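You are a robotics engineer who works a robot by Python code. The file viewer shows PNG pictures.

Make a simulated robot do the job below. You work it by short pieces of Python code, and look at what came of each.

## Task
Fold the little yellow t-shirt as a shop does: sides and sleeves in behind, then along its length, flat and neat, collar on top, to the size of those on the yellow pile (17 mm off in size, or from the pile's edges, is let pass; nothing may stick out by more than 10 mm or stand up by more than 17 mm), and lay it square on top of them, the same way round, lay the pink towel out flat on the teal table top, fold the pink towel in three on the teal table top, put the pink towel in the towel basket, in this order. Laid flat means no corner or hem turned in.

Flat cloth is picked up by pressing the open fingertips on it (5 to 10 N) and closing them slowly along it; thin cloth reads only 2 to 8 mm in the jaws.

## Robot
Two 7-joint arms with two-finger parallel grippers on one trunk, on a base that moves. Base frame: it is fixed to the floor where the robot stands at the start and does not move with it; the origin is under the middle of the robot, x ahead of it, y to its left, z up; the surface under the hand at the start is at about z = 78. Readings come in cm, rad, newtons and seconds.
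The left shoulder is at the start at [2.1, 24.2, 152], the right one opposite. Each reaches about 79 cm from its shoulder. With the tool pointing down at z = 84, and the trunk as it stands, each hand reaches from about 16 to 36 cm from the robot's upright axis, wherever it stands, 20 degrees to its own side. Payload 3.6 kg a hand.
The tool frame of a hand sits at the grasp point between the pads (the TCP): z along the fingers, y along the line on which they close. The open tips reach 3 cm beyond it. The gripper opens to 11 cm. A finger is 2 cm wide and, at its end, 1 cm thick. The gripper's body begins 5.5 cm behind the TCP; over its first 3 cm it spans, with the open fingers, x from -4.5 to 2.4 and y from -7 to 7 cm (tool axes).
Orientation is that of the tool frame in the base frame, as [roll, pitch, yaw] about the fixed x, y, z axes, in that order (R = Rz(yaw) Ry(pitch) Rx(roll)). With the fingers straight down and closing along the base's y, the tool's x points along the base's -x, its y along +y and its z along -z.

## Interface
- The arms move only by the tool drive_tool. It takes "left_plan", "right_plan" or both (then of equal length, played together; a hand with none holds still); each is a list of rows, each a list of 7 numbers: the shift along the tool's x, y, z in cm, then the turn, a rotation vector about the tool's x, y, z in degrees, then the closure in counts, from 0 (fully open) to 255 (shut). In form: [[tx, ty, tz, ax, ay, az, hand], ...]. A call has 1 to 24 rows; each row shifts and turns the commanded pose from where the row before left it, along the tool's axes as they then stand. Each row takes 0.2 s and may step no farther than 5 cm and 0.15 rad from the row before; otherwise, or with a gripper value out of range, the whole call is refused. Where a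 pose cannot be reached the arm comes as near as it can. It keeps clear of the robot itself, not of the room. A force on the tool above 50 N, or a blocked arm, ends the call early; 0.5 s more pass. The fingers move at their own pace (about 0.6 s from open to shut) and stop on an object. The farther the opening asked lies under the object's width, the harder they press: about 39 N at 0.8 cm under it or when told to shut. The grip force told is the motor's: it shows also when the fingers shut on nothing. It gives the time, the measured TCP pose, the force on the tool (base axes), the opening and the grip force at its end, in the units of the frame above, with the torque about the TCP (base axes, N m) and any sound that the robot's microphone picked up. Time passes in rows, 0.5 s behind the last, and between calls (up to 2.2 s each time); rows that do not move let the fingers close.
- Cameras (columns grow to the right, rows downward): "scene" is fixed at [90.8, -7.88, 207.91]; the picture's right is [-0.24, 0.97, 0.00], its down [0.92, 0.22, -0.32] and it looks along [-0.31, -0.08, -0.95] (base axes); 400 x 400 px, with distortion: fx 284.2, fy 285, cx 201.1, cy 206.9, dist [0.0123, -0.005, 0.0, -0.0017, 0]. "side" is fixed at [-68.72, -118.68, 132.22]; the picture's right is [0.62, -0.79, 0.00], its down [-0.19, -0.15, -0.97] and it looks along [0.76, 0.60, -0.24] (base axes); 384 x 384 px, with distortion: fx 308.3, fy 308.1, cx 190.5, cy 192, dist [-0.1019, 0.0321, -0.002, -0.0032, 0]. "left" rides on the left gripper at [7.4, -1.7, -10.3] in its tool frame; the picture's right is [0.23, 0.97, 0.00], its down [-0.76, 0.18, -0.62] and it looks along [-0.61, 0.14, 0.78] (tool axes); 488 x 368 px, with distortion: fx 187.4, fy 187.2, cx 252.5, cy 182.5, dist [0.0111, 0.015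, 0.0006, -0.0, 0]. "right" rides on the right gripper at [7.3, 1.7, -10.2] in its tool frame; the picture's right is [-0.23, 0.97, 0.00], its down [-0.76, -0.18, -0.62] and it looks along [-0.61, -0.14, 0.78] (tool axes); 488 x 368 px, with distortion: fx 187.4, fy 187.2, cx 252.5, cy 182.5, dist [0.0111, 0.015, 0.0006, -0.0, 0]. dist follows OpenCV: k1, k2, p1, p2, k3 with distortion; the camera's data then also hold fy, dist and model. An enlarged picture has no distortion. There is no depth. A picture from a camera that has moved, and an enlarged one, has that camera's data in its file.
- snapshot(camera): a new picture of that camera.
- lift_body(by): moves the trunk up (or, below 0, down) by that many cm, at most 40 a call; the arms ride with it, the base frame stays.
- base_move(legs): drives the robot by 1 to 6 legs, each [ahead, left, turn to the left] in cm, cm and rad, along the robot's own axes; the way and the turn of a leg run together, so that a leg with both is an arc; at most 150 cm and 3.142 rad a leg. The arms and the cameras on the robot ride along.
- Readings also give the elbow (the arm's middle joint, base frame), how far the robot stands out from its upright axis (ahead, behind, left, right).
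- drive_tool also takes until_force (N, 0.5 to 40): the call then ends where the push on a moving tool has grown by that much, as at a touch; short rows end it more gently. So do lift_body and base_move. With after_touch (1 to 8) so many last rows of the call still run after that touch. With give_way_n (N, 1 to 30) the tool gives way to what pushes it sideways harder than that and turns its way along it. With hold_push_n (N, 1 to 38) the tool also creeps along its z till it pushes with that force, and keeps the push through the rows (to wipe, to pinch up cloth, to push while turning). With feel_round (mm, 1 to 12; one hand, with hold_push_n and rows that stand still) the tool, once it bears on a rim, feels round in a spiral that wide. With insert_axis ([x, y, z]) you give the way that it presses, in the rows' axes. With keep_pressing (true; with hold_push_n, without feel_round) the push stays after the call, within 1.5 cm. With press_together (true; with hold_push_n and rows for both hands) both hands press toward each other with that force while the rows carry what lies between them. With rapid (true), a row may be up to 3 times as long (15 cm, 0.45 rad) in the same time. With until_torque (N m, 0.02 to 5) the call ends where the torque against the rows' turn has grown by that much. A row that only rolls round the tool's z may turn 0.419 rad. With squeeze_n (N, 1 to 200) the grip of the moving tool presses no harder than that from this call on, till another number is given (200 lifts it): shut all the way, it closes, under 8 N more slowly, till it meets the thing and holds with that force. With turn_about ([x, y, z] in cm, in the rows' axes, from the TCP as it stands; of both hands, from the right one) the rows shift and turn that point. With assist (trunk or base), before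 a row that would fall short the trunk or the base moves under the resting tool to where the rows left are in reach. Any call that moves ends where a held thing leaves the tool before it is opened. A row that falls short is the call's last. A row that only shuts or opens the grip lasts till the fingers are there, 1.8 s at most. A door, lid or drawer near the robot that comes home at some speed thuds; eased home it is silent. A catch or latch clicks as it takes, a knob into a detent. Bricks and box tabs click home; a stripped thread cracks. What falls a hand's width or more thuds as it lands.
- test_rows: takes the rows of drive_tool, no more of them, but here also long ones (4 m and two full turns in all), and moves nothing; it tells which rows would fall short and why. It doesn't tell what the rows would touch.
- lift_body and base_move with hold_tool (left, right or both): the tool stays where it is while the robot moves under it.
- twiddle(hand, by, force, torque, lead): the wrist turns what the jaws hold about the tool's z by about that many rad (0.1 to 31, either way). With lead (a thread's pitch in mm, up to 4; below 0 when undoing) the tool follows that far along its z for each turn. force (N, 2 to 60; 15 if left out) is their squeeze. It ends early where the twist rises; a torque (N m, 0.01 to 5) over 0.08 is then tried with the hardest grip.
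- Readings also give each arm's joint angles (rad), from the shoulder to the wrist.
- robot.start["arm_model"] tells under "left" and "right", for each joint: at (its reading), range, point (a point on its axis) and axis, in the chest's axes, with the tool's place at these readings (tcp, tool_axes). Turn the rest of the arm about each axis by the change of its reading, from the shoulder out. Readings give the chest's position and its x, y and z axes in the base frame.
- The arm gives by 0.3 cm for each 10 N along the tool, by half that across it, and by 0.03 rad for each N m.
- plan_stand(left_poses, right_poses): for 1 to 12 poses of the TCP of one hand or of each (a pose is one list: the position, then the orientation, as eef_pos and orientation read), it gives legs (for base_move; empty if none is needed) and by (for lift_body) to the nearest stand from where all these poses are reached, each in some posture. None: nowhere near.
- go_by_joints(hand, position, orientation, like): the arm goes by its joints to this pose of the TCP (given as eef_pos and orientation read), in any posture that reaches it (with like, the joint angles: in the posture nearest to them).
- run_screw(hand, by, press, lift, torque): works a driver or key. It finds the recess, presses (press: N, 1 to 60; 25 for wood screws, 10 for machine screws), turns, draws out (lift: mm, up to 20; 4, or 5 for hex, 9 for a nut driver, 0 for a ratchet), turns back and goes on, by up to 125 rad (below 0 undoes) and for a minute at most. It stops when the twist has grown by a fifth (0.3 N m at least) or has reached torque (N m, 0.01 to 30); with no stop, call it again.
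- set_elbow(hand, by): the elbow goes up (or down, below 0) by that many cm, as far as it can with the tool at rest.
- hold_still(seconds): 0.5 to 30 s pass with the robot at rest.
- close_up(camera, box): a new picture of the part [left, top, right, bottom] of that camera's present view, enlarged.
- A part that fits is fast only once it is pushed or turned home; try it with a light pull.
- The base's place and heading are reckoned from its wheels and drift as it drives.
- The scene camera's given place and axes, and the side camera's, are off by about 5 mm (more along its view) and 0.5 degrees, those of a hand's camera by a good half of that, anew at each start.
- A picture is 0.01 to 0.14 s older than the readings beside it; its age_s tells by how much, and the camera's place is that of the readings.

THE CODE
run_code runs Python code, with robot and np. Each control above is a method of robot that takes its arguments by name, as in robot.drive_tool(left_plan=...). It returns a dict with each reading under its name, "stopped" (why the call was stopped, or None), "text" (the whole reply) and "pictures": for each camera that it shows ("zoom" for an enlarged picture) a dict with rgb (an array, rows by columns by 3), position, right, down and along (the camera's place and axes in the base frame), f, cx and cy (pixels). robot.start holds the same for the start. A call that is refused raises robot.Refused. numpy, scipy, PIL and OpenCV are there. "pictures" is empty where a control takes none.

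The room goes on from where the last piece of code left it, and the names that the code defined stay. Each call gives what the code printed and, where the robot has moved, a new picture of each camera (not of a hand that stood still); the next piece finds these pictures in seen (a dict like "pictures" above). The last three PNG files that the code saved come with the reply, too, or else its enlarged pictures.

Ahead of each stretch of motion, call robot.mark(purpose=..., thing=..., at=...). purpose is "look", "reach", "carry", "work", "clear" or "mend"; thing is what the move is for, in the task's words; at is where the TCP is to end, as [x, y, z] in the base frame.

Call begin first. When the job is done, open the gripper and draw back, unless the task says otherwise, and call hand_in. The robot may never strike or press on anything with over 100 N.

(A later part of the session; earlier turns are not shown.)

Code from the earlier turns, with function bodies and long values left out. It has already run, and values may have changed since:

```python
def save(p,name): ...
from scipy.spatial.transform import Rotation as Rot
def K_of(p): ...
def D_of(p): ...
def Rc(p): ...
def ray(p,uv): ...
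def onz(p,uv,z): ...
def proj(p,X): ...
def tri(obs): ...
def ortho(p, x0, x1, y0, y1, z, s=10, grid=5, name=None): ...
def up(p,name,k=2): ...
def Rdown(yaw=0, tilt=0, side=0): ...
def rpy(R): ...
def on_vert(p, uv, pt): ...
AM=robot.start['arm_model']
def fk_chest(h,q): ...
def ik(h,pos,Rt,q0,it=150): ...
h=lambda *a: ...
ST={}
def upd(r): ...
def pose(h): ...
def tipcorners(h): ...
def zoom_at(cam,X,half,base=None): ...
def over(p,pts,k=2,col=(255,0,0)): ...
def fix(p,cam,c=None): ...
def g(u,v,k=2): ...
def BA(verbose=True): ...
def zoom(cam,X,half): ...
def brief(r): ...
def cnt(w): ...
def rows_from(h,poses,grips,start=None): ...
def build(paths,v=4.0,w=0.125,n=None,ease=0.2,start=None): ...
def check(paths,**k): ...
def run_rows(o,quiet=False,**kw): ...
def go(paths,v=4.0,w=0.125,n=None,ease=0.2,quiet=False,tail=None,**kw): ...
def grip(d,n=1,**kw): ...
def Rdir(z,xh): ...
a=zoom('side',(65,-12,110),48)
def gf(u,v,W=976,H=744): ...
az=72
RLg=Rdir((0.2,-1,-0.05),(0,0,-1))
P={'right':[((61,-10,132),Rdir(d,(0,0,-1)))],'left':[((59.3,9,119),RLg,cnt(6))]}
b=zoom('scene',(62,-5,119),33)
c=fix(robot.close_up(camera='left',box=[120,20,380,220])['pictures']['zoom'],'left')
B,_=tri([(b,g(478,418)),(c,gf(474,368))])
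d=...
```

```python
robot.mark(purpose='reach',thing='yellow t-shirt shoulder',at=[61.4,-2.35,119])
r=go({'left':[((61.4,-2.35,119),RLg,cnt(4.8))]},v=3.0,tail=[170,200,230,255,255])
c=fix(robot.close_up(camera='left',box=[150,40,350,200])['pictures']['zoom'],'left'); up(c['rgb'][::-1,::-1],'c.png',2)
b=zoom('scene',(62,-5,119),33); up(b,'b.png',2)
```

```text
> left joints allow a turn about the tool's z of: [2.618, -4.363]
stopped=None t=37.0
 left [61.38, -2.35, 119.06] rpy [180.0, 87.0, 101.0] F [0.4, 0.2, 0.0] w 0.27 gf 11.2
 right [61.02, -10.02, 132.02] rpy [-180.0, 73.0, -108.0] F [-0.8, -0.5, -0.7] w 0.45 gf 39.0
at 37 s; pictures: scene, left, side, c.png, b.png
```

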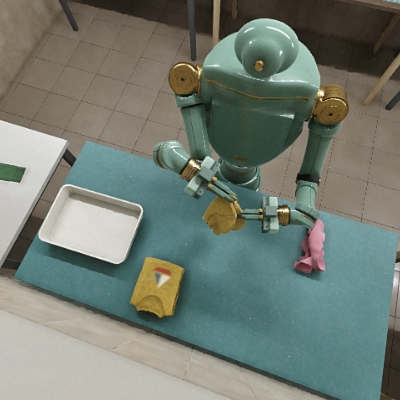

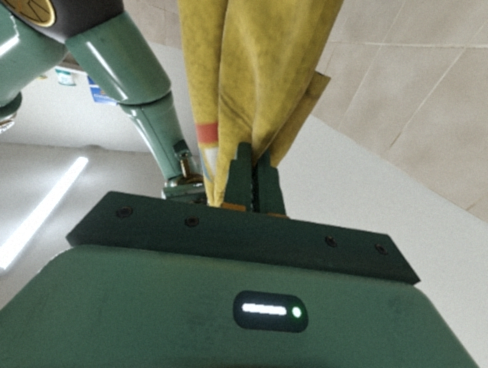

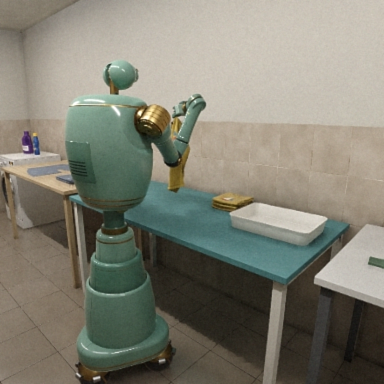

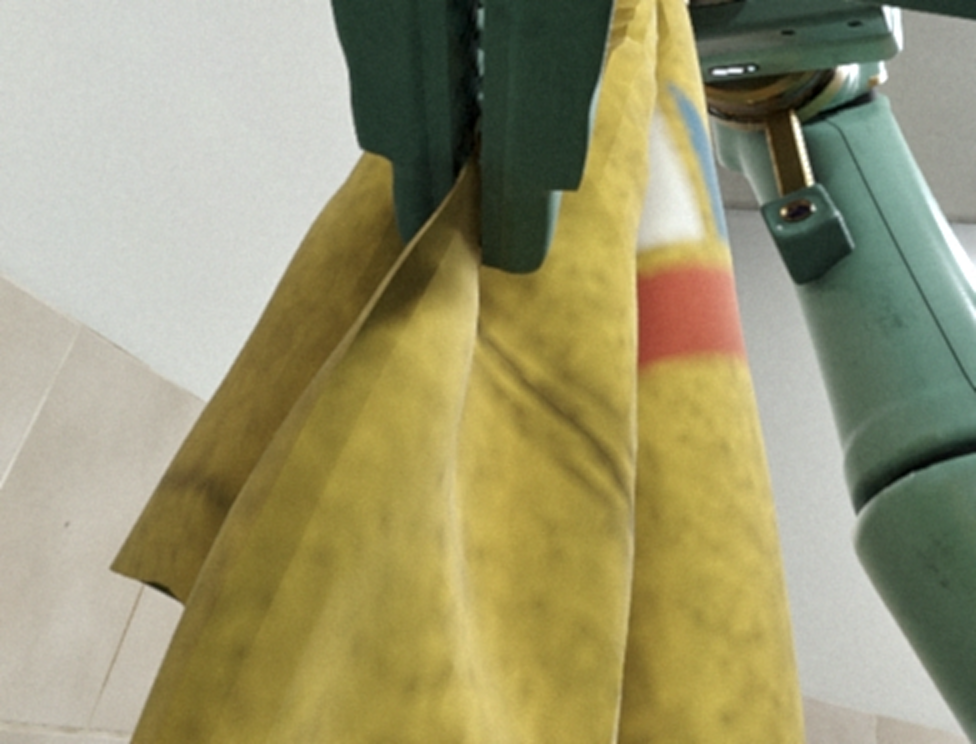

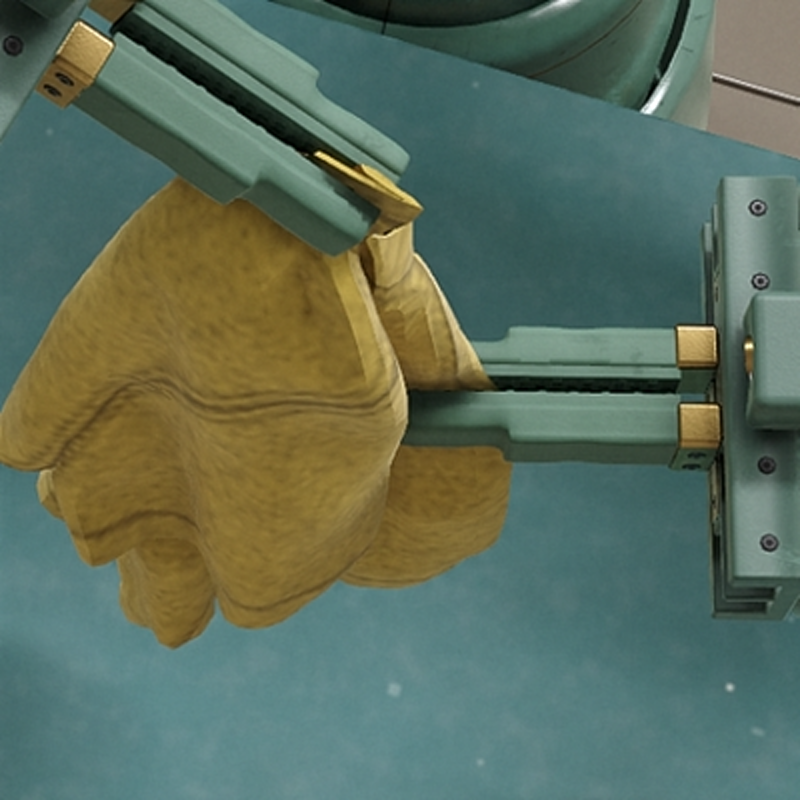

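```python
def chest():
    return np.array(ST['chest position'],float), np.array(ST['chest axes'],float).T
def toC(pos,R,ch=None):
    c,A=ch or chest(); return A.T@(np.array(pos)-c),A.T@R
def sols(hd,pos,R,n=40,ch=None,seed=0):
    rng=np.random.default_rng(seed); rg=np.array(AM[hd]['range']); out=[]
    pc,Rc_=toC(pos,R,ch)
    for i in range(n):
        q0=np.r_[0.4,0.3,0,1.6,rng.uniform(-2.6,2.6,3)]
        q,e=ik(hd,pc,Rc_,q0,80)
        if e<0.2: out.append(q)
    out.sort(key=lambda q:-np.min(np.minimum(q-rg[:,0],rg[:,1]-q)[4:]))
    res=[]
    for q in out:
        if all(np.abs(q[4:]-x[4:]).max()>1.2 for x in res): res.append(q)
    return res
for nm,hd,p,R in [('L now','left',*pose('left')),('R ready','right',(59,-20,109),Rdir((0.2,1,-0.05),(0,0,-1))),
   ('L hold','left',(60,5,130),Rdown(-90,65)),('R hold','right',(60,-19,130),Rdown(90,65)),
   ('L lay','left',(44,5,82),Rdown(-90,25)),('R lay','right',(44,-19,82),Rdown(90,25)),
   ('L down','left',(60,5,82),Rdown(0,0)),('R down','right',(60,-19,82),Rdown(0,0))]:
    print(nm); 
    for q in sols(hd,p,R): print('   ',q.round(2))
```

```text
L now
    [ 1.88  0.83 -2.21  2.02  0.89  0.56  0.28]
    [ 1.09  0.91 -1.23  2.02 -0.73  0.39  1.76]
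    [ 0.41  0.09 -0.08  2.02  1.92 -1.63 -0.26]
    [ 0.43  0.19 -0.16  2.02 -2.07  1.47  1.98]
    [ 1.2   0.93 -1.36  2.02  2.83 -0.35 -1.39]
    [ 1.45  0.94 -1.67  2.02 -2.83 -0.34 -1.95]
R ready
    [ 1.39  1.06 -1.94  1.91  0.25  0.7   0.5 ]
    [ 0.42  0.9  -0.67  1.91 -0.97  0.82  1.44]
    [ 0.18  0.14  0.12  1.91  2.17 -1.79 -0.54]
    [ 0.2   0.04  0.2   1.91 -2.24  1.95  1.41]
    [ 1.13  1.08 -1.61  1.91 -2.83 -0.65 -2.05]
L hold
    [ 1.82  0.64 -1.38  2.48  1.65 -2.37  0.96]
    [ 2.32  0.62 -1.87  2.48 -2.83  1.87  2.9 ]
    [ 2.69  0.45 -2.23  2.48 -2.6   1.46 -2.97]
R hold
    [ 1.87  0.63 -1.43  2.46  1.63 -2.32  0.95]
    [ 2.31  0.6  -1.86  2.46 -2.83  1.87  2.9 ]
    [ 2.68  0.44 -2.21  2.46 -2.6   1.46 -2.97]
L lay
    [-0.56 -0.37 -0.17  2.07 -0.05 -1.22 -1.27]
    [-0.05  0.48 -0.95  2.07  0.3  -1.65 -0.02]
    [-0.38  0.12 -0.51  2.07  2.38  1.47  1.69]
R lay
    [-0.55 -0.37 -0.18  2.06 -0.06 -1.22 -1.26]
    [-0.04  0.47 -0.96  2.06  0.3  -1.66 -0.02]
    [-0.38  0.11 -0.52  2.06  2.37  1.47  1.68]
L down
    [ 0.99  0.44 -1.58  1.43  1.43 -1.46  1.52]
    [ 1.55  0.15 -2.54  1.43 -1.69  0.69 -2.01]
    [ 0.28 -0.37  0.07  1.43  2.1   2.    2.47]
R down
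    [ 1.    0.42 -1.59  1.42  1.43 -1.45  1.52]
    [ 1.55  0.13 -2.54  1.42 -1.68  0.69 -2.03]
    [ 0.28 -0.37  0.05  1.42  2.11  1.99  2.49]
at 37 s; pictures: none, as the robot has not moved
```

```python
def dirv(az,el): return np.array([np.cos(np.radians(az))*np.cos(np.radians(el)),np.sin(np.radians(az))*np.cos(np.radians(el)),np.sin(np.radians(el))])
RH=Rot.from_euler('z',-20,degrees=True).as_matrix()@Rdown(-75,58)
Rr1=Rdir(dirv(50,-20),(0,0,-1)); Rr2=Rdir(dirv(30,-10),(0,0,-1))
P={'left':[((66,0.5,129),RH),((66,0.5,130),RH),((66,0.5,130),RH)],
   'right':[((64,-12.5,125),Rr1,255),((63.5,-14.5,123),Rr1,cnt(5)),((60,-27,118),Rr2,cnt(5))]}
t=check(P,v=3.5,w=0.135)
```

```text
20 rows: right hand would fall short: row 8, 9, 10, 11, 12, 13, 15, 16, 17, 18 (row 8: the arm would meet the robot's body; short by 0.7 cm and 0.035 rad; the last pose is in reach with the trunk moved by 5.0 cm; with assist the robot looks for a place from which the rows are in reach)
at 37 s; pictures: scene, side
```

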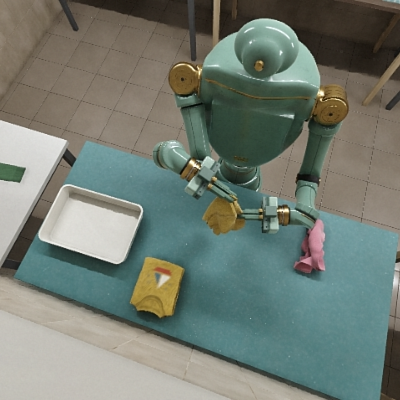

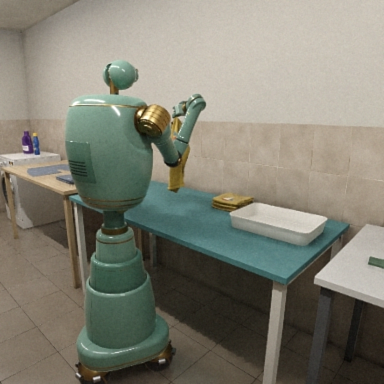

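```python
Rr1=Rdir(dirv(45,-18),(0,0,-1)); Rr2=Rdir(dirv(25,-5),(0,0,-1))
for dx,dy in ((3,-2),(4,-4),(5,-5)):
    P={'left':[((66+dx,0.5+dy,129),RH),((66+dx,0.5+dy,130),RH),((66+dx,0.5+dy,130),RH)],
       'right':[((64+dx,-12.5+dy,126),Rr1,255),((63.5+dx,-14.5+dy,124),Rr1,cnt(5)),((64+dx,-29+dy,120),Rr2,cnt(5))]}
    t=check(P,v=3.5,w=0.135)
```

```text
20 rows: right hand would fall short: row 6, 7, 8, 9, 10, 11, 12, 14, 15, 16, 17, 18, 19 (row 6: the arm would meet the robot's body; short by 0.9 cm and 0.052 rad; another posture of the arm reaches the last pose; with assist the robot looks for a place from which the rows are in reach)
20 rows: right hand would fall short: row 13, 14, 15, 16, 17, 18, 19, 20 (row 13: the arm would meet the robot's body; short by 1.1 cm and 0.017 rad; another posture of the arm reaches the last pose; with assist the robot looks for a place from which the rows are in reach)
20 rows: right hand would fall short: row 14, 15, 16, 17, 18, 19, 20 (row 14: the arm would meet the robot's body; short by 3.3 cm and 0.035 rad; another posture of the arm reaches the last pose; with assist the robot looks for a place from which the rows are in reach)
at 37 s; pictures: scene, side
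```

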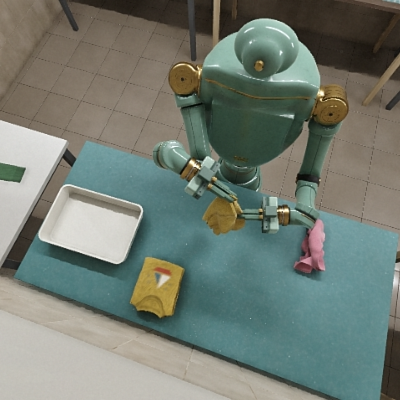

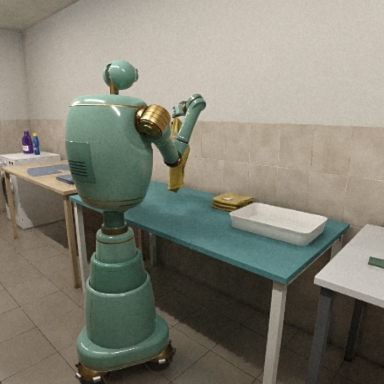

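```python
for az1,el1,az2,el2,end in ((50,-18,50,-18,(64,-30,126)),(60,-17,60,-17,(64,-29,128)),(45,-18,20,-18,(66,-30,130)),(45,-10,30,5,(66,-30,130)),(45,-18,45,-18,(66,-30,130))):
    Rr1=Rdir(dirv(az1,el1),(0,0,-1)); Rr2=Rdir(dirv(az2,el2),(0,0,-1))
    P={'left':[((69,-3.5,129),RH),((69,-3.5,130),RH),((69,-3.5,130),RH)],
       'right':[((67,-16.5,128),Rr1,255),((66.5,-18,127),Rr1,cnt(5)),(end,Rr2,cnt(5))]}
    t=check(P,v=3.5,w=0.135)
```

```text
19 rows: every row is in reach
18 rows: right hand would fall short: row 16, 17, 18 (row 16: joint 5, 6 at its end (1 is at the shoulder); short by 1.6 cm and 0.0 rad; another posture of the arm reaches the last pose; with assist the robot looks for a place from which the rows are in reach)
19 rows: every row is in reach
19 rows: right hand would fall short: row 4, 5, 6, 7, 8, 9, 10, 11, 13, 15 (row 4: the arm would meet the robot's body; short by 1.1 cm and 0.035 rad; another posture of the arm reaches the last pose; with assist the robot looks for a place from which the rows are in reach)
19 rows: every row is in reach
at 37 s; pictures: scene, side
```

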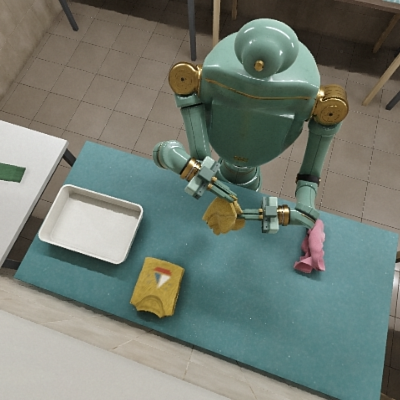

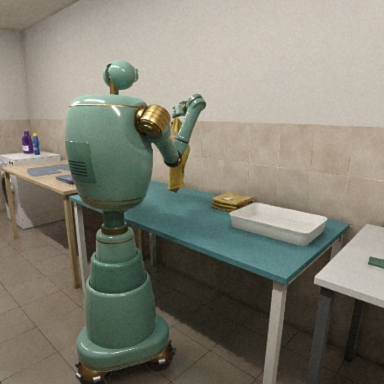

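```python
Rr1=Rdir(dirv(50,-18),(0,0,-1))
P={'left':[((69,-3.5,129),RH),((69,-3.5,130),RH),((69,-3.5,130),RH)],
   'right':[((67,-16.5,128),Rr1,255),((66.5,-18,127),Rr1,cnt(5)),((64,-30,126),Rr1,cnt(6))]}
robot.mark(purpose='work',thing='yellow t-shirt',at=[69,-3.5,130])
r=go(P,v=3.2,w=0.115); print(ST['right_joint angles'],ST['left_joint angles'])
a=zoom('side',(68,-8,108),48); up(a,'a.png',2)
b=zoom('scene',(68,-8,115),36); up(b,'b.png',2)
```

```text
> left joints allow a turn about the tool's z of: [3.316, -2.094] | right joints allow a turn about the tool's z of: [1.571, -4.363]
stopped=None t=41.9
 left [69.0, -3.57, 130.04] rpy [123.0, 13.0, 78.0] F [0.2, 0.2, -0.6] w 0.29 gf 11.0
 right [63.95, -30.06, 126.02] rpy [-180.0, 72.0, -130.0] F [-0.8, -0.4, -0.1] w 6.05 gf 0.0
[0.752, -0.063, 0.499, 2.187, 2.875, 2.805, 1.393] [1.134, 0.131, -0.635, 2.039, 1.239, -2.299, 0.129]
at 42 s; pictures: scene, right, left, side, a.png, b.png
```

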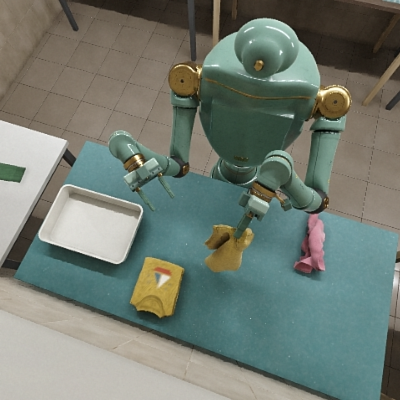

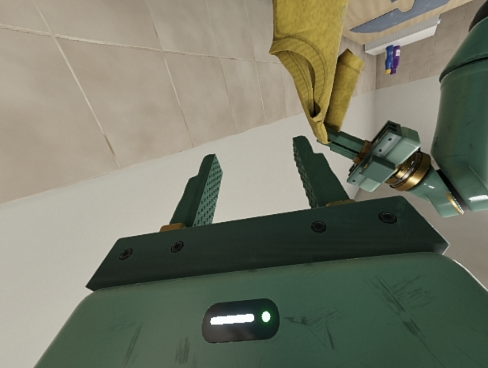

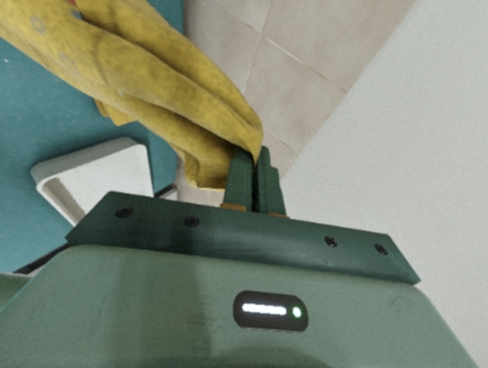

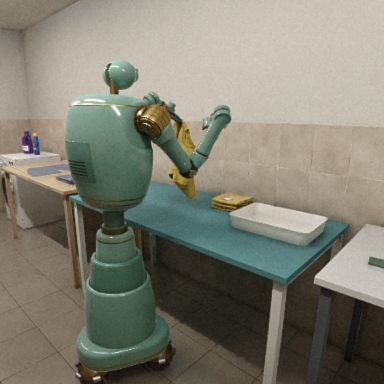

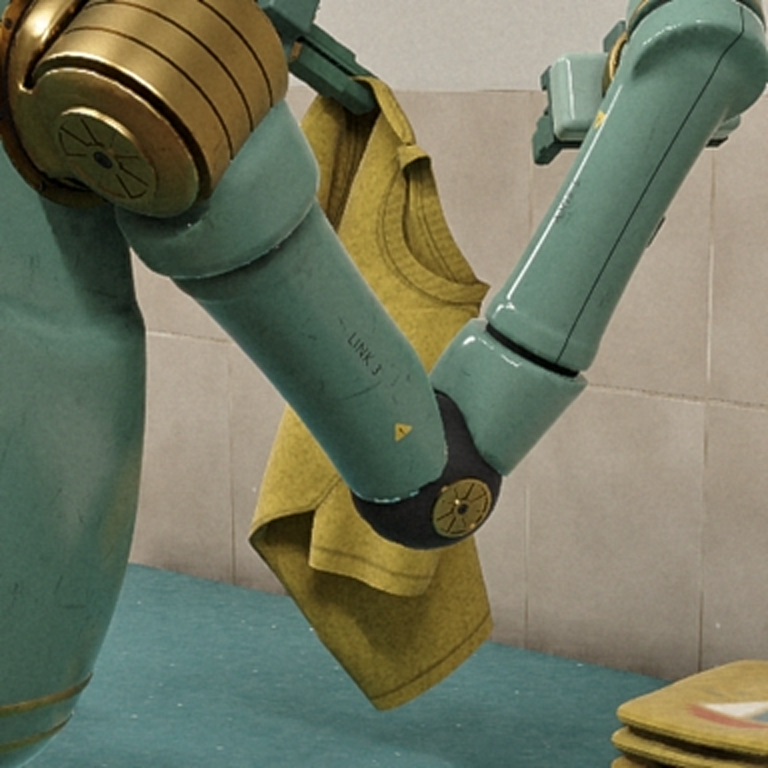

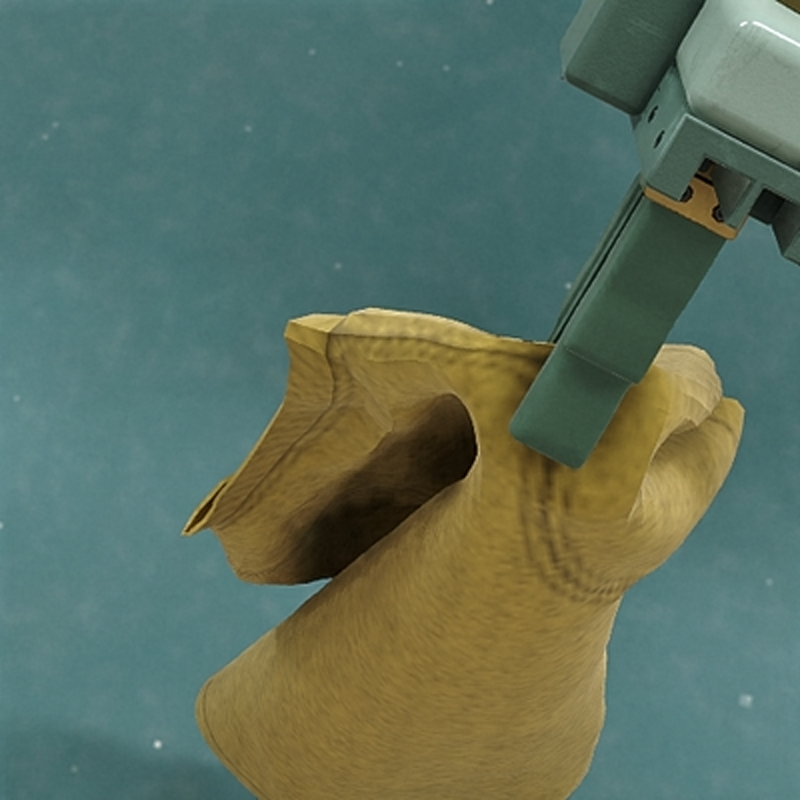

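```python
def fk(hd,q,ch=None):
    c,A=ch or chest(); p,R,pts=fk_chest(hd,q); return A@p+c,A@R,[A@o+c for o,_ in pts]
tgt=(66,-29,106); RRg=Rdir(dirv(75,-3),(0,0,-1))
q1,e=ik('right',*toC(tgt,RRg),[0.2,0.3,0.0,1.7,2.0,-1.7,-0.3]); print(q1.round(2),e)
q0=np.array(ST['right_joint angles'])
for s in np.linspace(0,1,9):
    p,R,pts=fk('right',q0+(q1-q0)*s); print(p.round(0),R[:,2].round(2),pts[3].round(0))
cc=fix(robot.close_up(camera='right',box=[240,0,400,150])['pictures']['zoom'],'right'); up(cc['rgb'][::-1,::-1],'c.png',2)
print('neck A',tri([(a,g(488,287)),(b,g(184,532))]))
```

```text
[ 0.36  0.31  0.16  1.49  2.33 -1.83 -0.74] 0.007207387085969229
[ 64. -30. 126.] [ 0.61  0.73 -0.31] [ 44. -31. 107.]
[ 71. -39. 122.] [ 0.86  0.28 -0.43] [ 43. -32. 106.]
[ 74. -48. 121.] [ 0.92 -0.18 -0.34] [ 41. -34. 106.]
[ 75. -54. 124.] [ 0.87 -0.48 -0.04] [ 40. -35. 105.]
[ 75. -54. 129.] [ 0.8  -0.49  0.36] [ 39. -36. 104.]
[ 75. -49. 131.] [ 0.74 -0.19  0.65] [ 37. -37. 103.]
[ 74. -40. 128.] [0.67 0.29 0.69] [ 36. -39. 103.]
[ 72. -32. 119.] [0.52 0.74 0.42] [ 35. -40. 103.]
[ 66. -29. 106.] [ 0.26  0.96 -0.05] [ 33. -41. 102.]
neck A (array([ 73.234933  , -13.38501663, 114.95075884]), [np.float64(0.09487911449582112), np.float64(0.09487911449581811)])
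at 44 s; pictures: c.png
```

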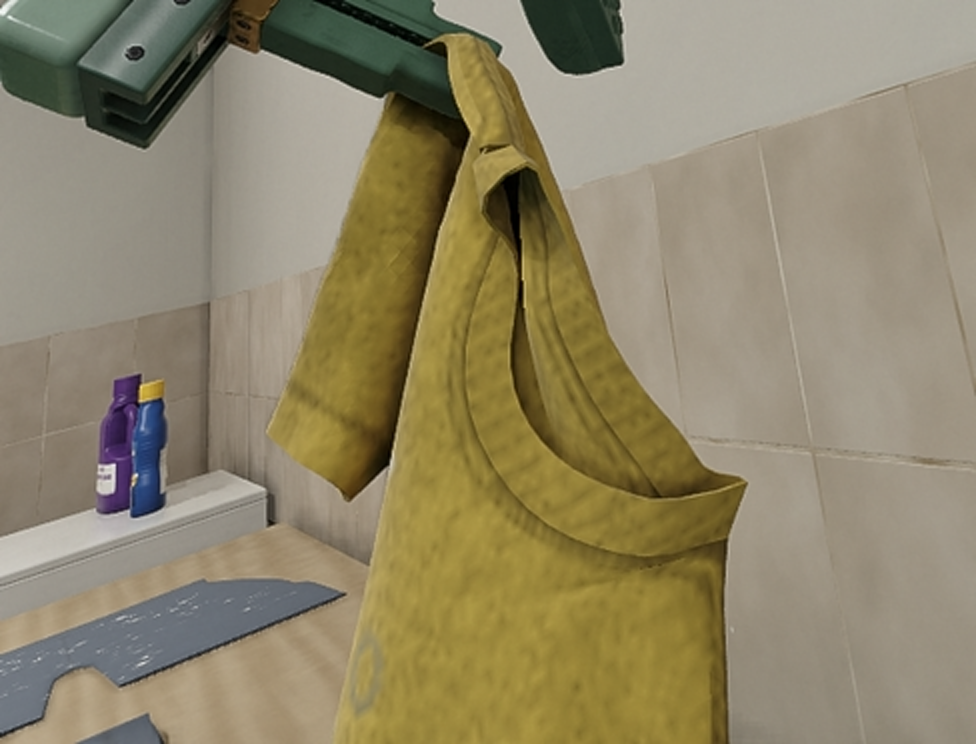

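```python
tgt=[67,-26,106.5]; RRg=Rdir(dirv(76,-3),(0,0,-1))
q1,e=ik('right',*toC(tgt,RRg),[0.3,0.3,0.1,1.5,2.2,-1.7,-0.6]); print(q1.round(2),e)
robot.mark(purpose='reach',thing='yellow t-shirt shoulder',at=[71,-13,106.5])
try:
    r=robot.go_by_joints(hand='right',position=tgt,orientation=rpy(RRg),like=q1.tolist()); brief(r); print(ST['right_joint angles'])
    a=zoom('side',(70,-10,106),30); up(a,'a.png',2)
    b=zoom('scene',(70,-10,110),30); up(b,'b.png',2)
    cc=fix(robot.close_up(camera='right',box=[130,20,390,220])['pictures']['zoom'],'right'); up(cc['rgb'][::-1,::-1],'c.png',2)
except robot.Refused as e: print(e)
```

```text
[ 0.39  0.27  0.1   1.49  2.27 -1.77 -0.74] 0.004888201015887917
stopped=None t=50.0
 left [68.99, -3.59, 130.05] rpy [123.0, 13.0, 78.0] F [0.2, 0.2, -0.4] w 0.29 gf 11.7
 right [66.98, -26.03, 106.45] rpy [178.0, 87.0, -106.0] F [-1.0, -0.4, -0.2] w 6.05 gf 0.0
[0.384, 0.304, 0.07, 1.496, 2.288, -1.728, -0.764]
at 50 s; pictures: scene, right, side, a.png, b.png, c.png
```

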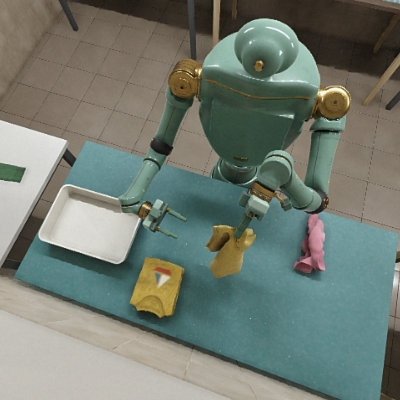

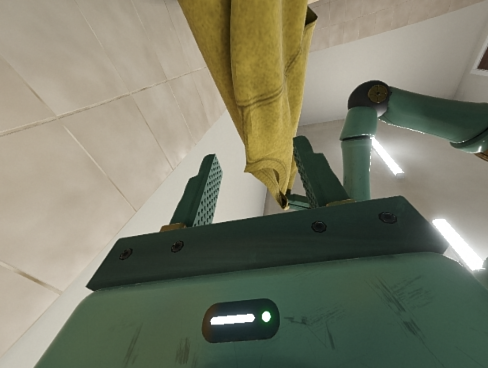

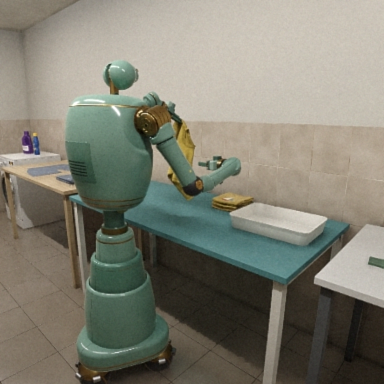

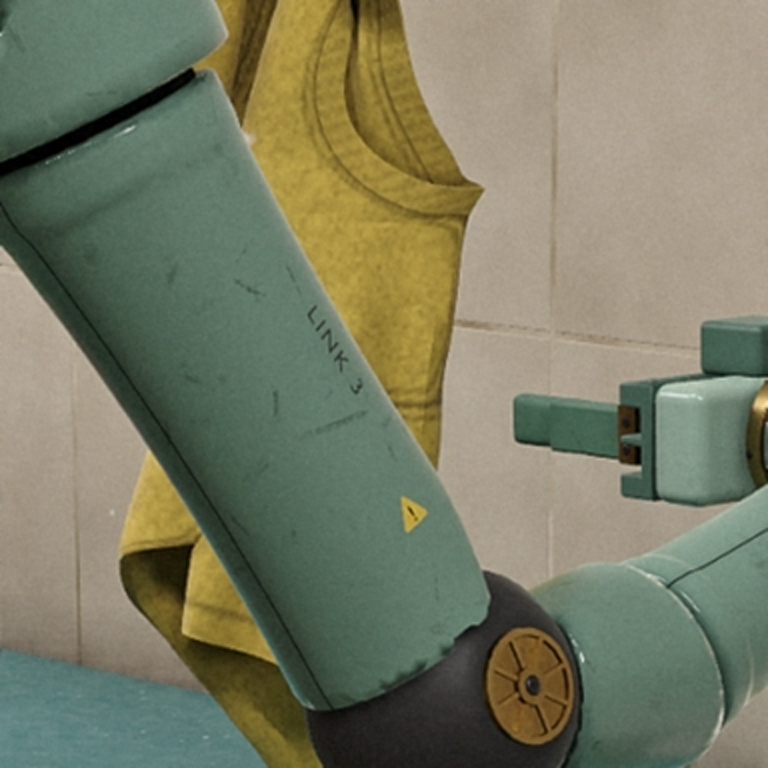

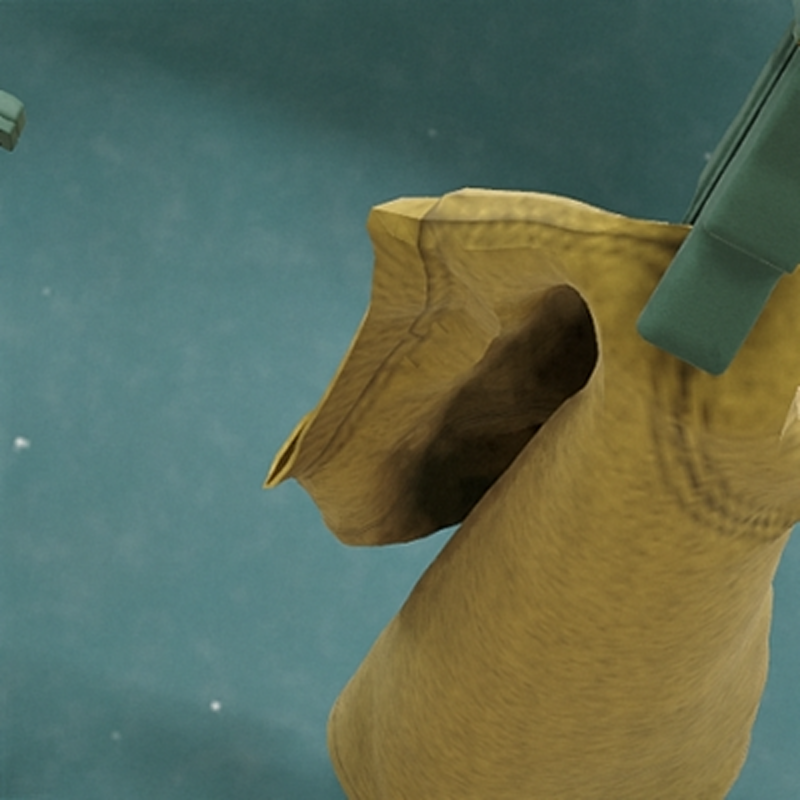

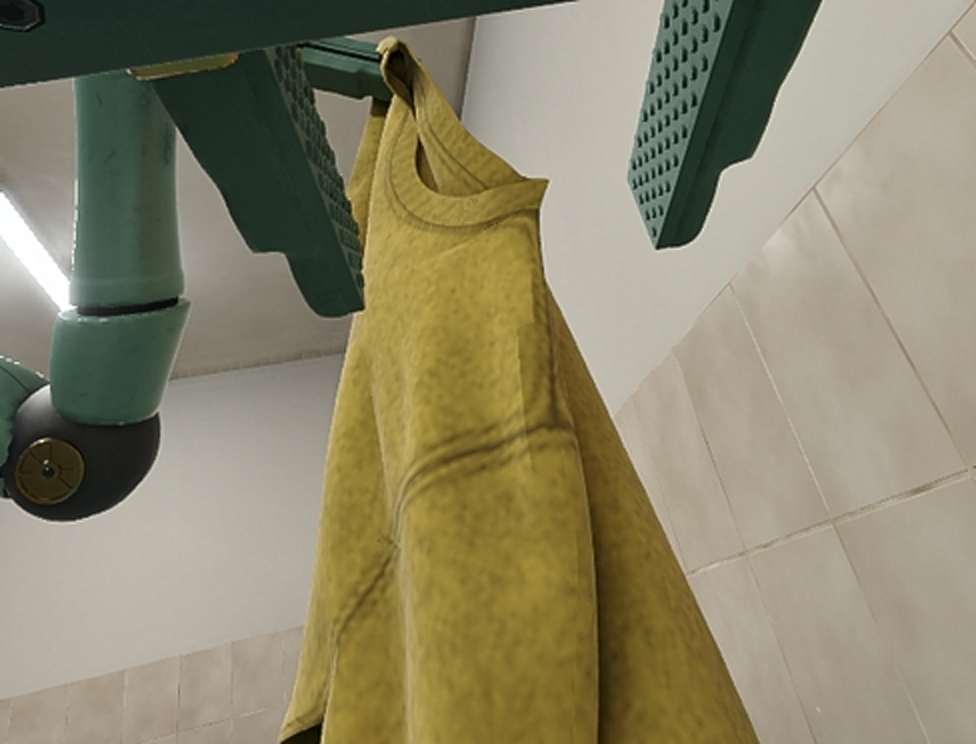

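```python
A,_=tri([(a,g(436,408)),(cc,gf(557,430))]); print(A,_)
print('neck',tri([(a,g(484,188)),(cc,gf(548,179)),(b,g(265,487))]))
print('collar front',tri([(a,g(330,170)),(cc,gf(400,222))]))
print('front seam',tri([(a,g(400,404)),(cc,gf(470,440))]))
print(onz(b,g(345,543),106.5),onz(b,g(335,735),90))
for dz in (-25,-35):
  for az in (85,92):
    RH2=Rot.from_euler('z',dz,degrees=True).as_matrix()@RH
    check({'left':[((65,-3.5,130),RH2)],'right':[((65,-21,106.5),Rdir(dirv(az,-3),(0,0,-1)))]})
```

```text
[ 71.53248423 -11.99629049 105.17724429] [np.float64(0.10692321343878812), np.float64(0.10692321343878688)]
neck (array([ 73.83865719, -12.77931238, 114.93793345]), [np.float64(0.13083700383965344), np.float64(0.18042284252872026), np.float64(0.1281162813698225)])
collar front (array([ 68.0207737 ,  -8.72434063, 115.86397343]), [np.float64(0.04013683841084638), np.float64(0.04013683841087673)])
front seam (array([ 68.55998411, -12.10013277, 105.53728745]), [np.float64(0.11417171662007446), np.float64(0.11417171662010725)])
[ 73.38005134 -10.64763751 106.5       ] [ 76.36356401 -10.01231788  90.        ]
5 rows: every row is in reach
5 rows: every row is in reach
7 rows: every row is in reach
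7 rows: every row is in reach
at 50 s; pictures: scene, side
```

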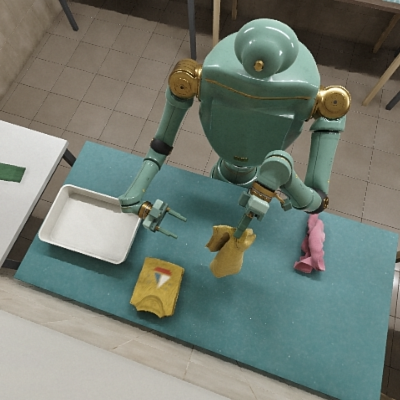

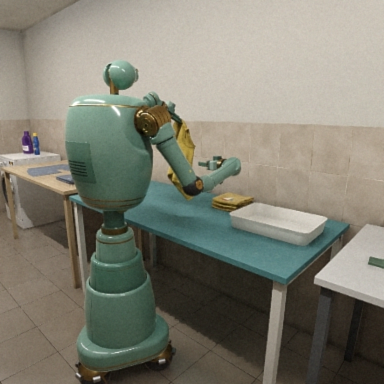

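```python
RH2=Rot.from_euler('z',-40,degrees=True).as_matrix()@RH; RRg=Rdir(dirv(88,-3),(0,0,-1))
P={'left':[((68,-3.5,130),RH2)],'right':[((64.3,-21,105.5),RRg)]}
if 'short' not in check(P,w=0.1):
    robot.mark(purpose='reach',thing='yellow t-shirt shoulder',at=[64.5,-12,105.5])
    r=go(P,w=0.1)
    a=zoom('side',(66,-10,106),30); up(a,'a.png',2)
    b=zoom('scene',(66,-10,110),30); up(b,'b.png',2)
    cc=fix(robot.close_up(camera='right',box=[130,20,390,220])['pictures']['zoom'],'right'); up(cc['rgb'][::-1,::-1],'c.png',2)
```

```text
9 rows: every row is in reach
  > left joints allow a turn about the tool's z of: [2.269, -3.665] | right joints allow a turn about the tool's z of: [4.189, -2.793]
stopped=None t=52.2
 left [67.94, -3.47, 130.0] rpy [123.0, 12.0, 38.0] F [-0.1, 0.3, -0.7] w 0.29 gf 11.0
 right [64.34, -20.96, 105.5] rpy [179.0, 87.0, -93.0] F [-0.8, -0.4, -0.1] w 6.05 gf 0.1
at 53 s; pictures: scene, right, left, side, a.png, b.png, c.png
```

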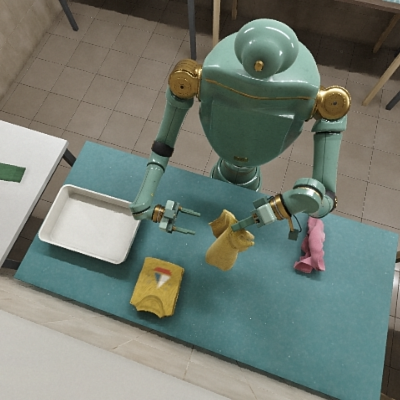

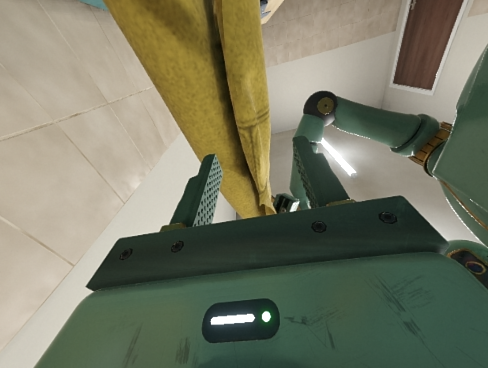

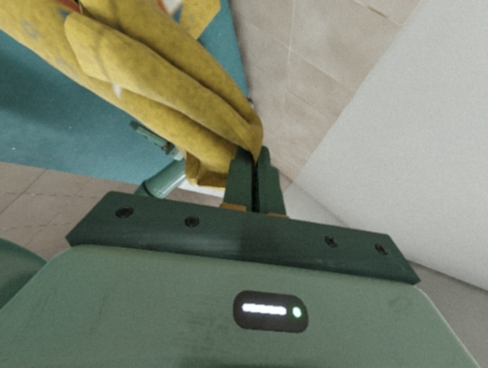

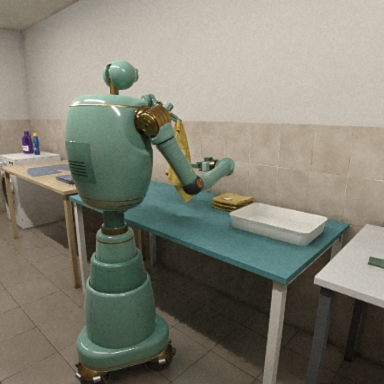

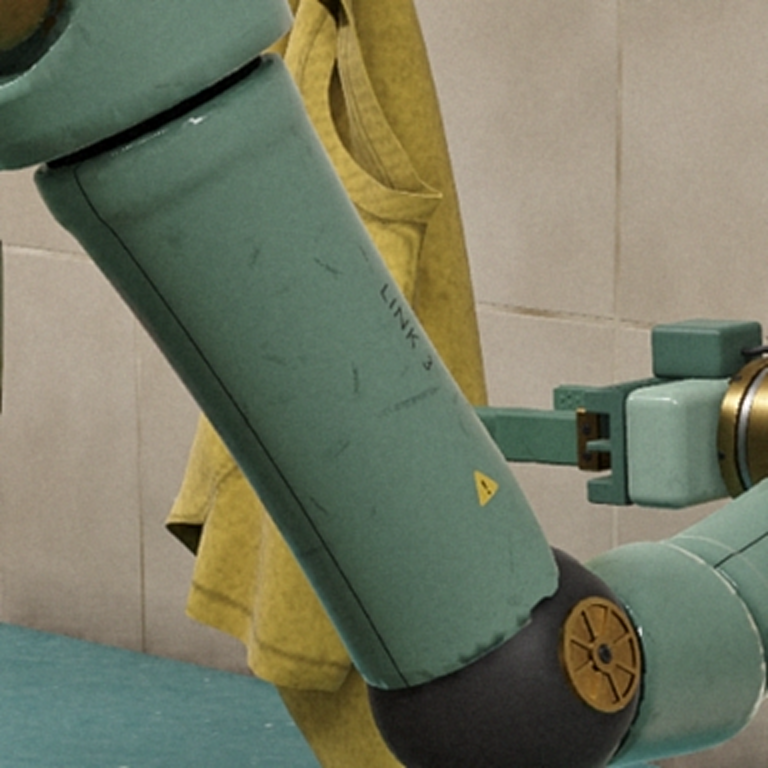

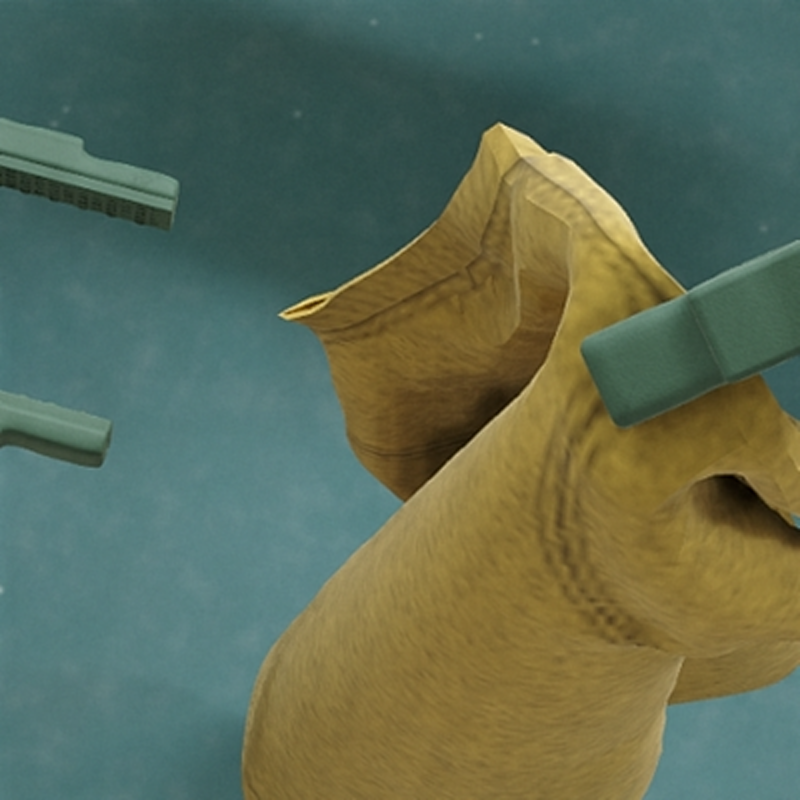

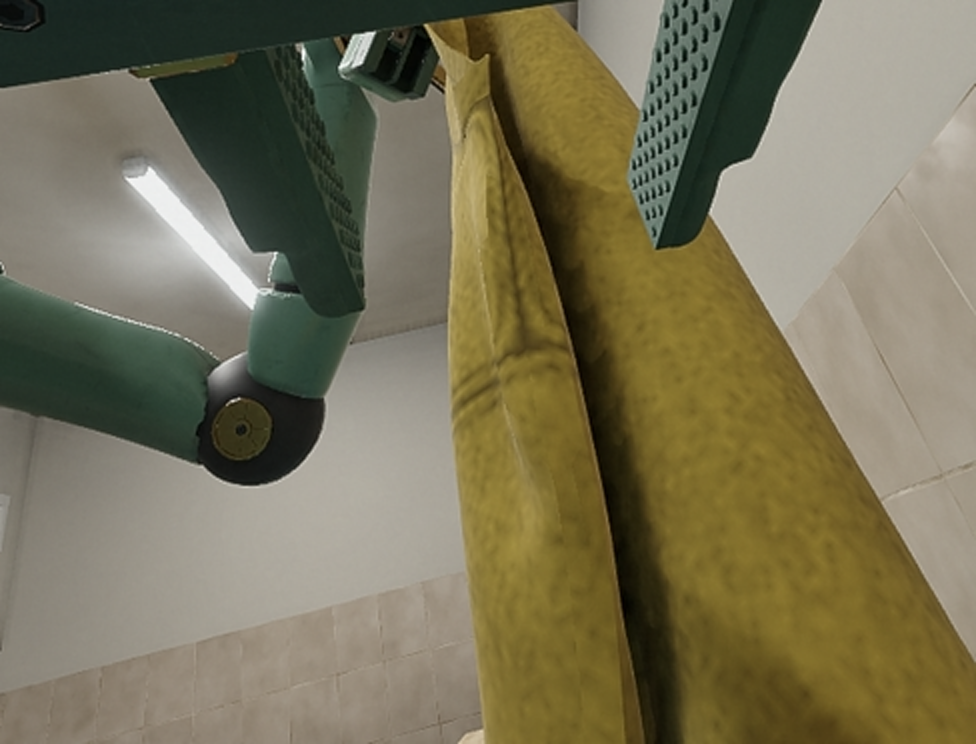

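```python
print(onz(cc,g(976-1-527,744-1-350),105.2), onz(b,g(348,440),105.2), tri([(b,g(348,440)),(cc,gf(572,352))]))
print('neck',tri([(a,g(441,195)),(cc,gf(490,55)),(b,g(280,316))]))
cc2=fix(robot.close_up(camera='right',box=[130,20,390,220])['pictures']['zoom'],'right'); up(cc2['rgb'][::-1,::-1],'c.png',2)
```

```text
[ 64.72688153 -12.18326049 105.2       ] [ 66.20768982 -11.40083878 105.2       ] (array([ 66.14729769, -11.39880581, 105.11160679]), [np.float64(0.03840285234669521), np.float64(0.03840285234671215)])
neck (array([ 65.65472273, -13.48481391, 114.81708211]), [np.float64(0.2886139443550051), np.float64(0.2474034329813662), np.float64(0.10194646372403583)])
at 55 s; pictures: c.png
```

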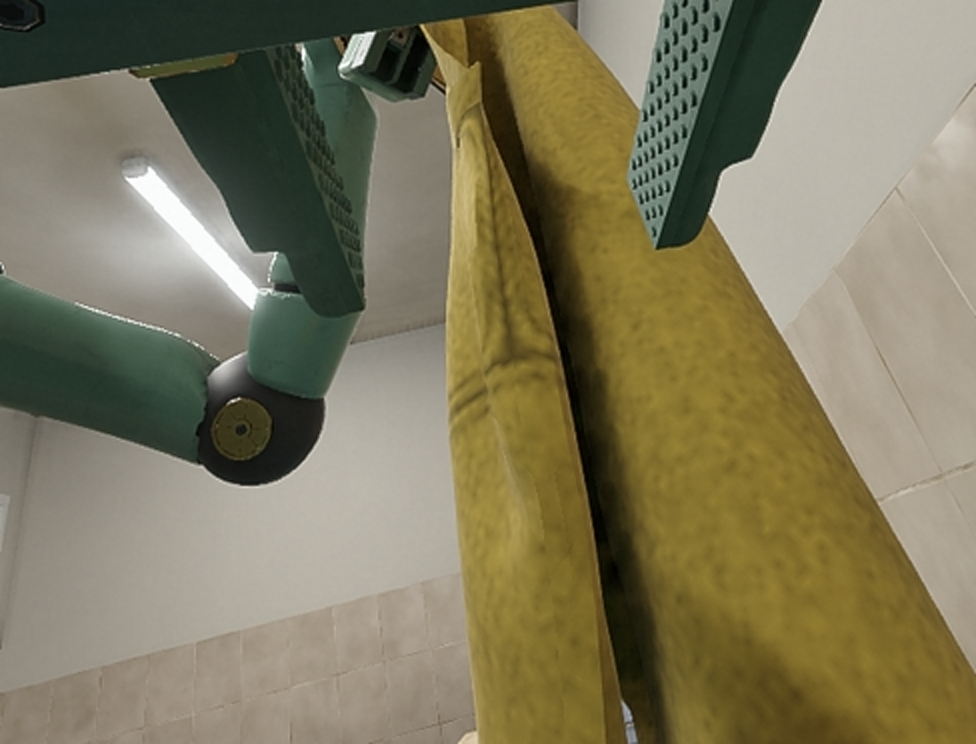

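```python
robot.mark(purpose='reach',thing='yellow t-shirt shoulder',at=[64.2,-12.9,105.2])
r=go({'right':[((64.2,-12.9,105.2),RRg,cnt(5.0))]},v=3.0,tail=[170,200,230,255,255])
c=fix(robot.close_up(camera='right',box=[150,40,350,200])['pictures']['zoom'],'right'); up(c['rgb'][::-1,::-1],'c.png',2)
b=zoom('scene',(66,-10,110),30); up(b,'b.png',2)
```

```text
> right joints allow a turn about the tool's z of: [4.363, -2.443]
stopped=None t=62.8
 left [67.96, -3.46, 130.0] rpy [123.0, 12.0, 38.0] F [0.0, 0.2, -0.7] w 0.29 gf 11.2
 right [64.21, -12.94, 105.16] rpy [-177.0, 87.0, -89.0] F [-0.7, -0.3, 0.1] w 0.29 gf 7.7
at 63 s; pictures: scene, right, side, c.png, b.png
```

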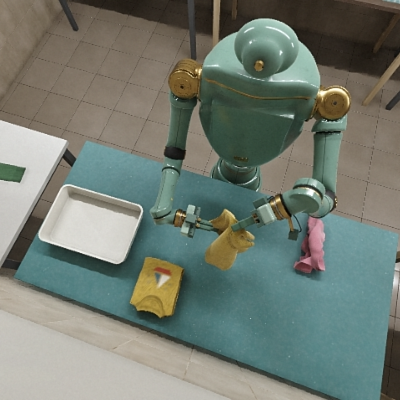

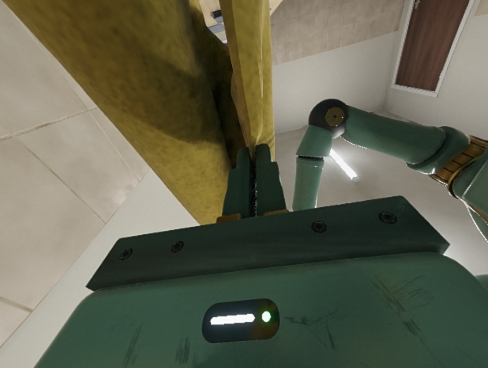

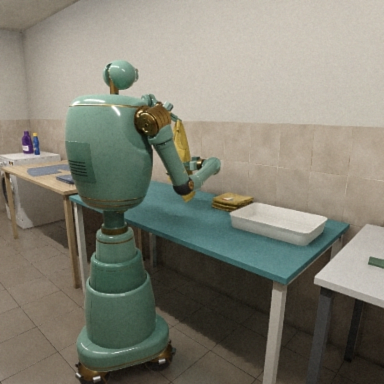

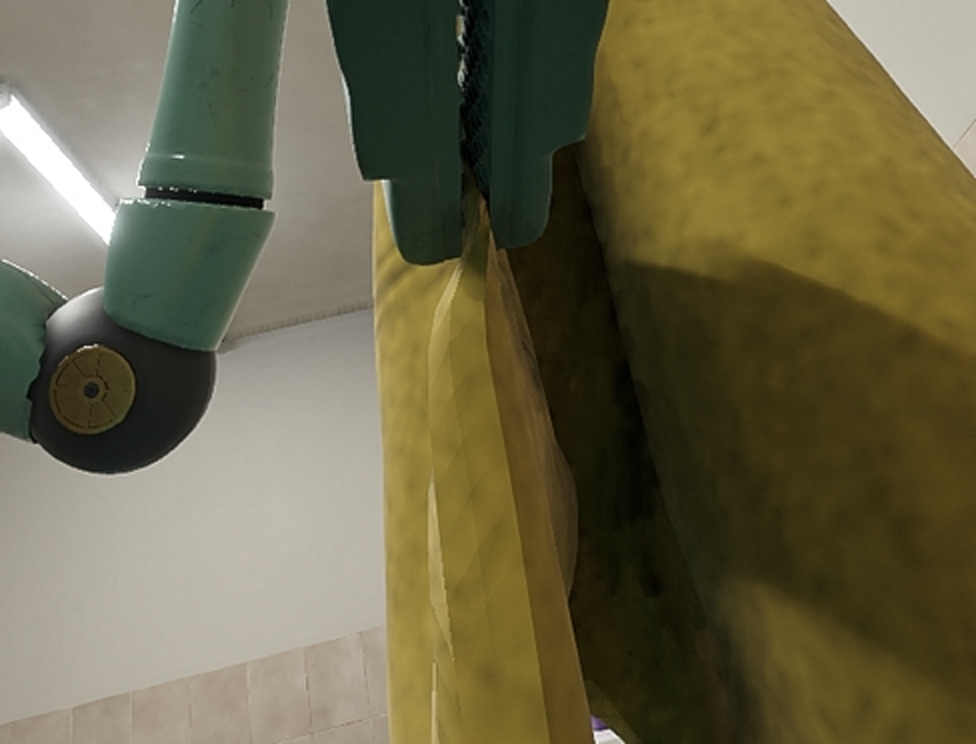

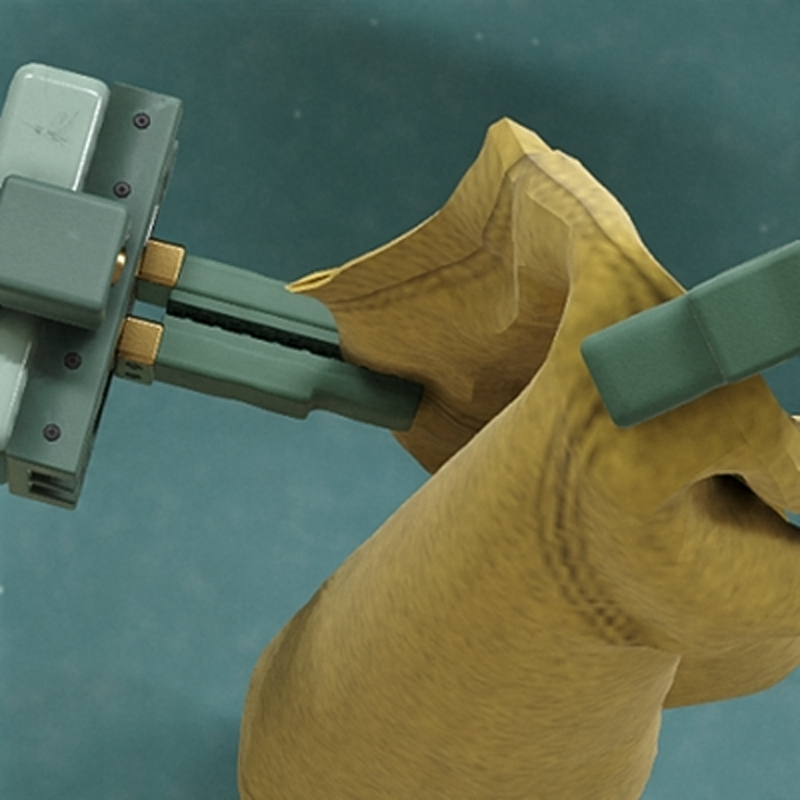

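```python
yc=-1.5
P={'left':[((73,yc+12.5,123),Rdown(-90,58))],'right':[((73,yc-12.5,123),Rdown(90,58))]}
if 'short' not in check(P,w=0.12):
    robot.mark(purpose='work',thing='yellow t-shirt',at=[73,yc,123])
    r=go(P,w=0.12); print(ST['right_joint angles'],ST['left_joint angles'])
    a=zoom('side',(73,yc,104),45); up(a,'a.png',2)
    b=zoom('scene',(74,yc,112),65); up(b,'b.png',2)
```

```text
19 rows: every row is in reach
  > left joints allow a turn about the tool's z of: [3.142, -2.269] | right joints allow a turn about the tool's z of: [1.571, -3.491]
stopped=None t=67.2
 left [73.07, 10.98, 122.92] rpy [122.0, 0.0, 90.0] F [-0.2, -0.5, -0.3] w 0.29 gf 11.1
 right [73.09, -13.97, 123.0] rpy [-122.0, -0.0, -90.0] F [-0.8, 0.1, -0.8] w 0.29 gf 7.9
[0.977, 0.086, -0.688, 1.923, 0.808, -2.241, -0.08] [0.897, 0.384, -0.503, 2.08, 0.986, -2.14, -0.209]
at 68 s; pictures: scene, right, left, side, a.png, b.png
```

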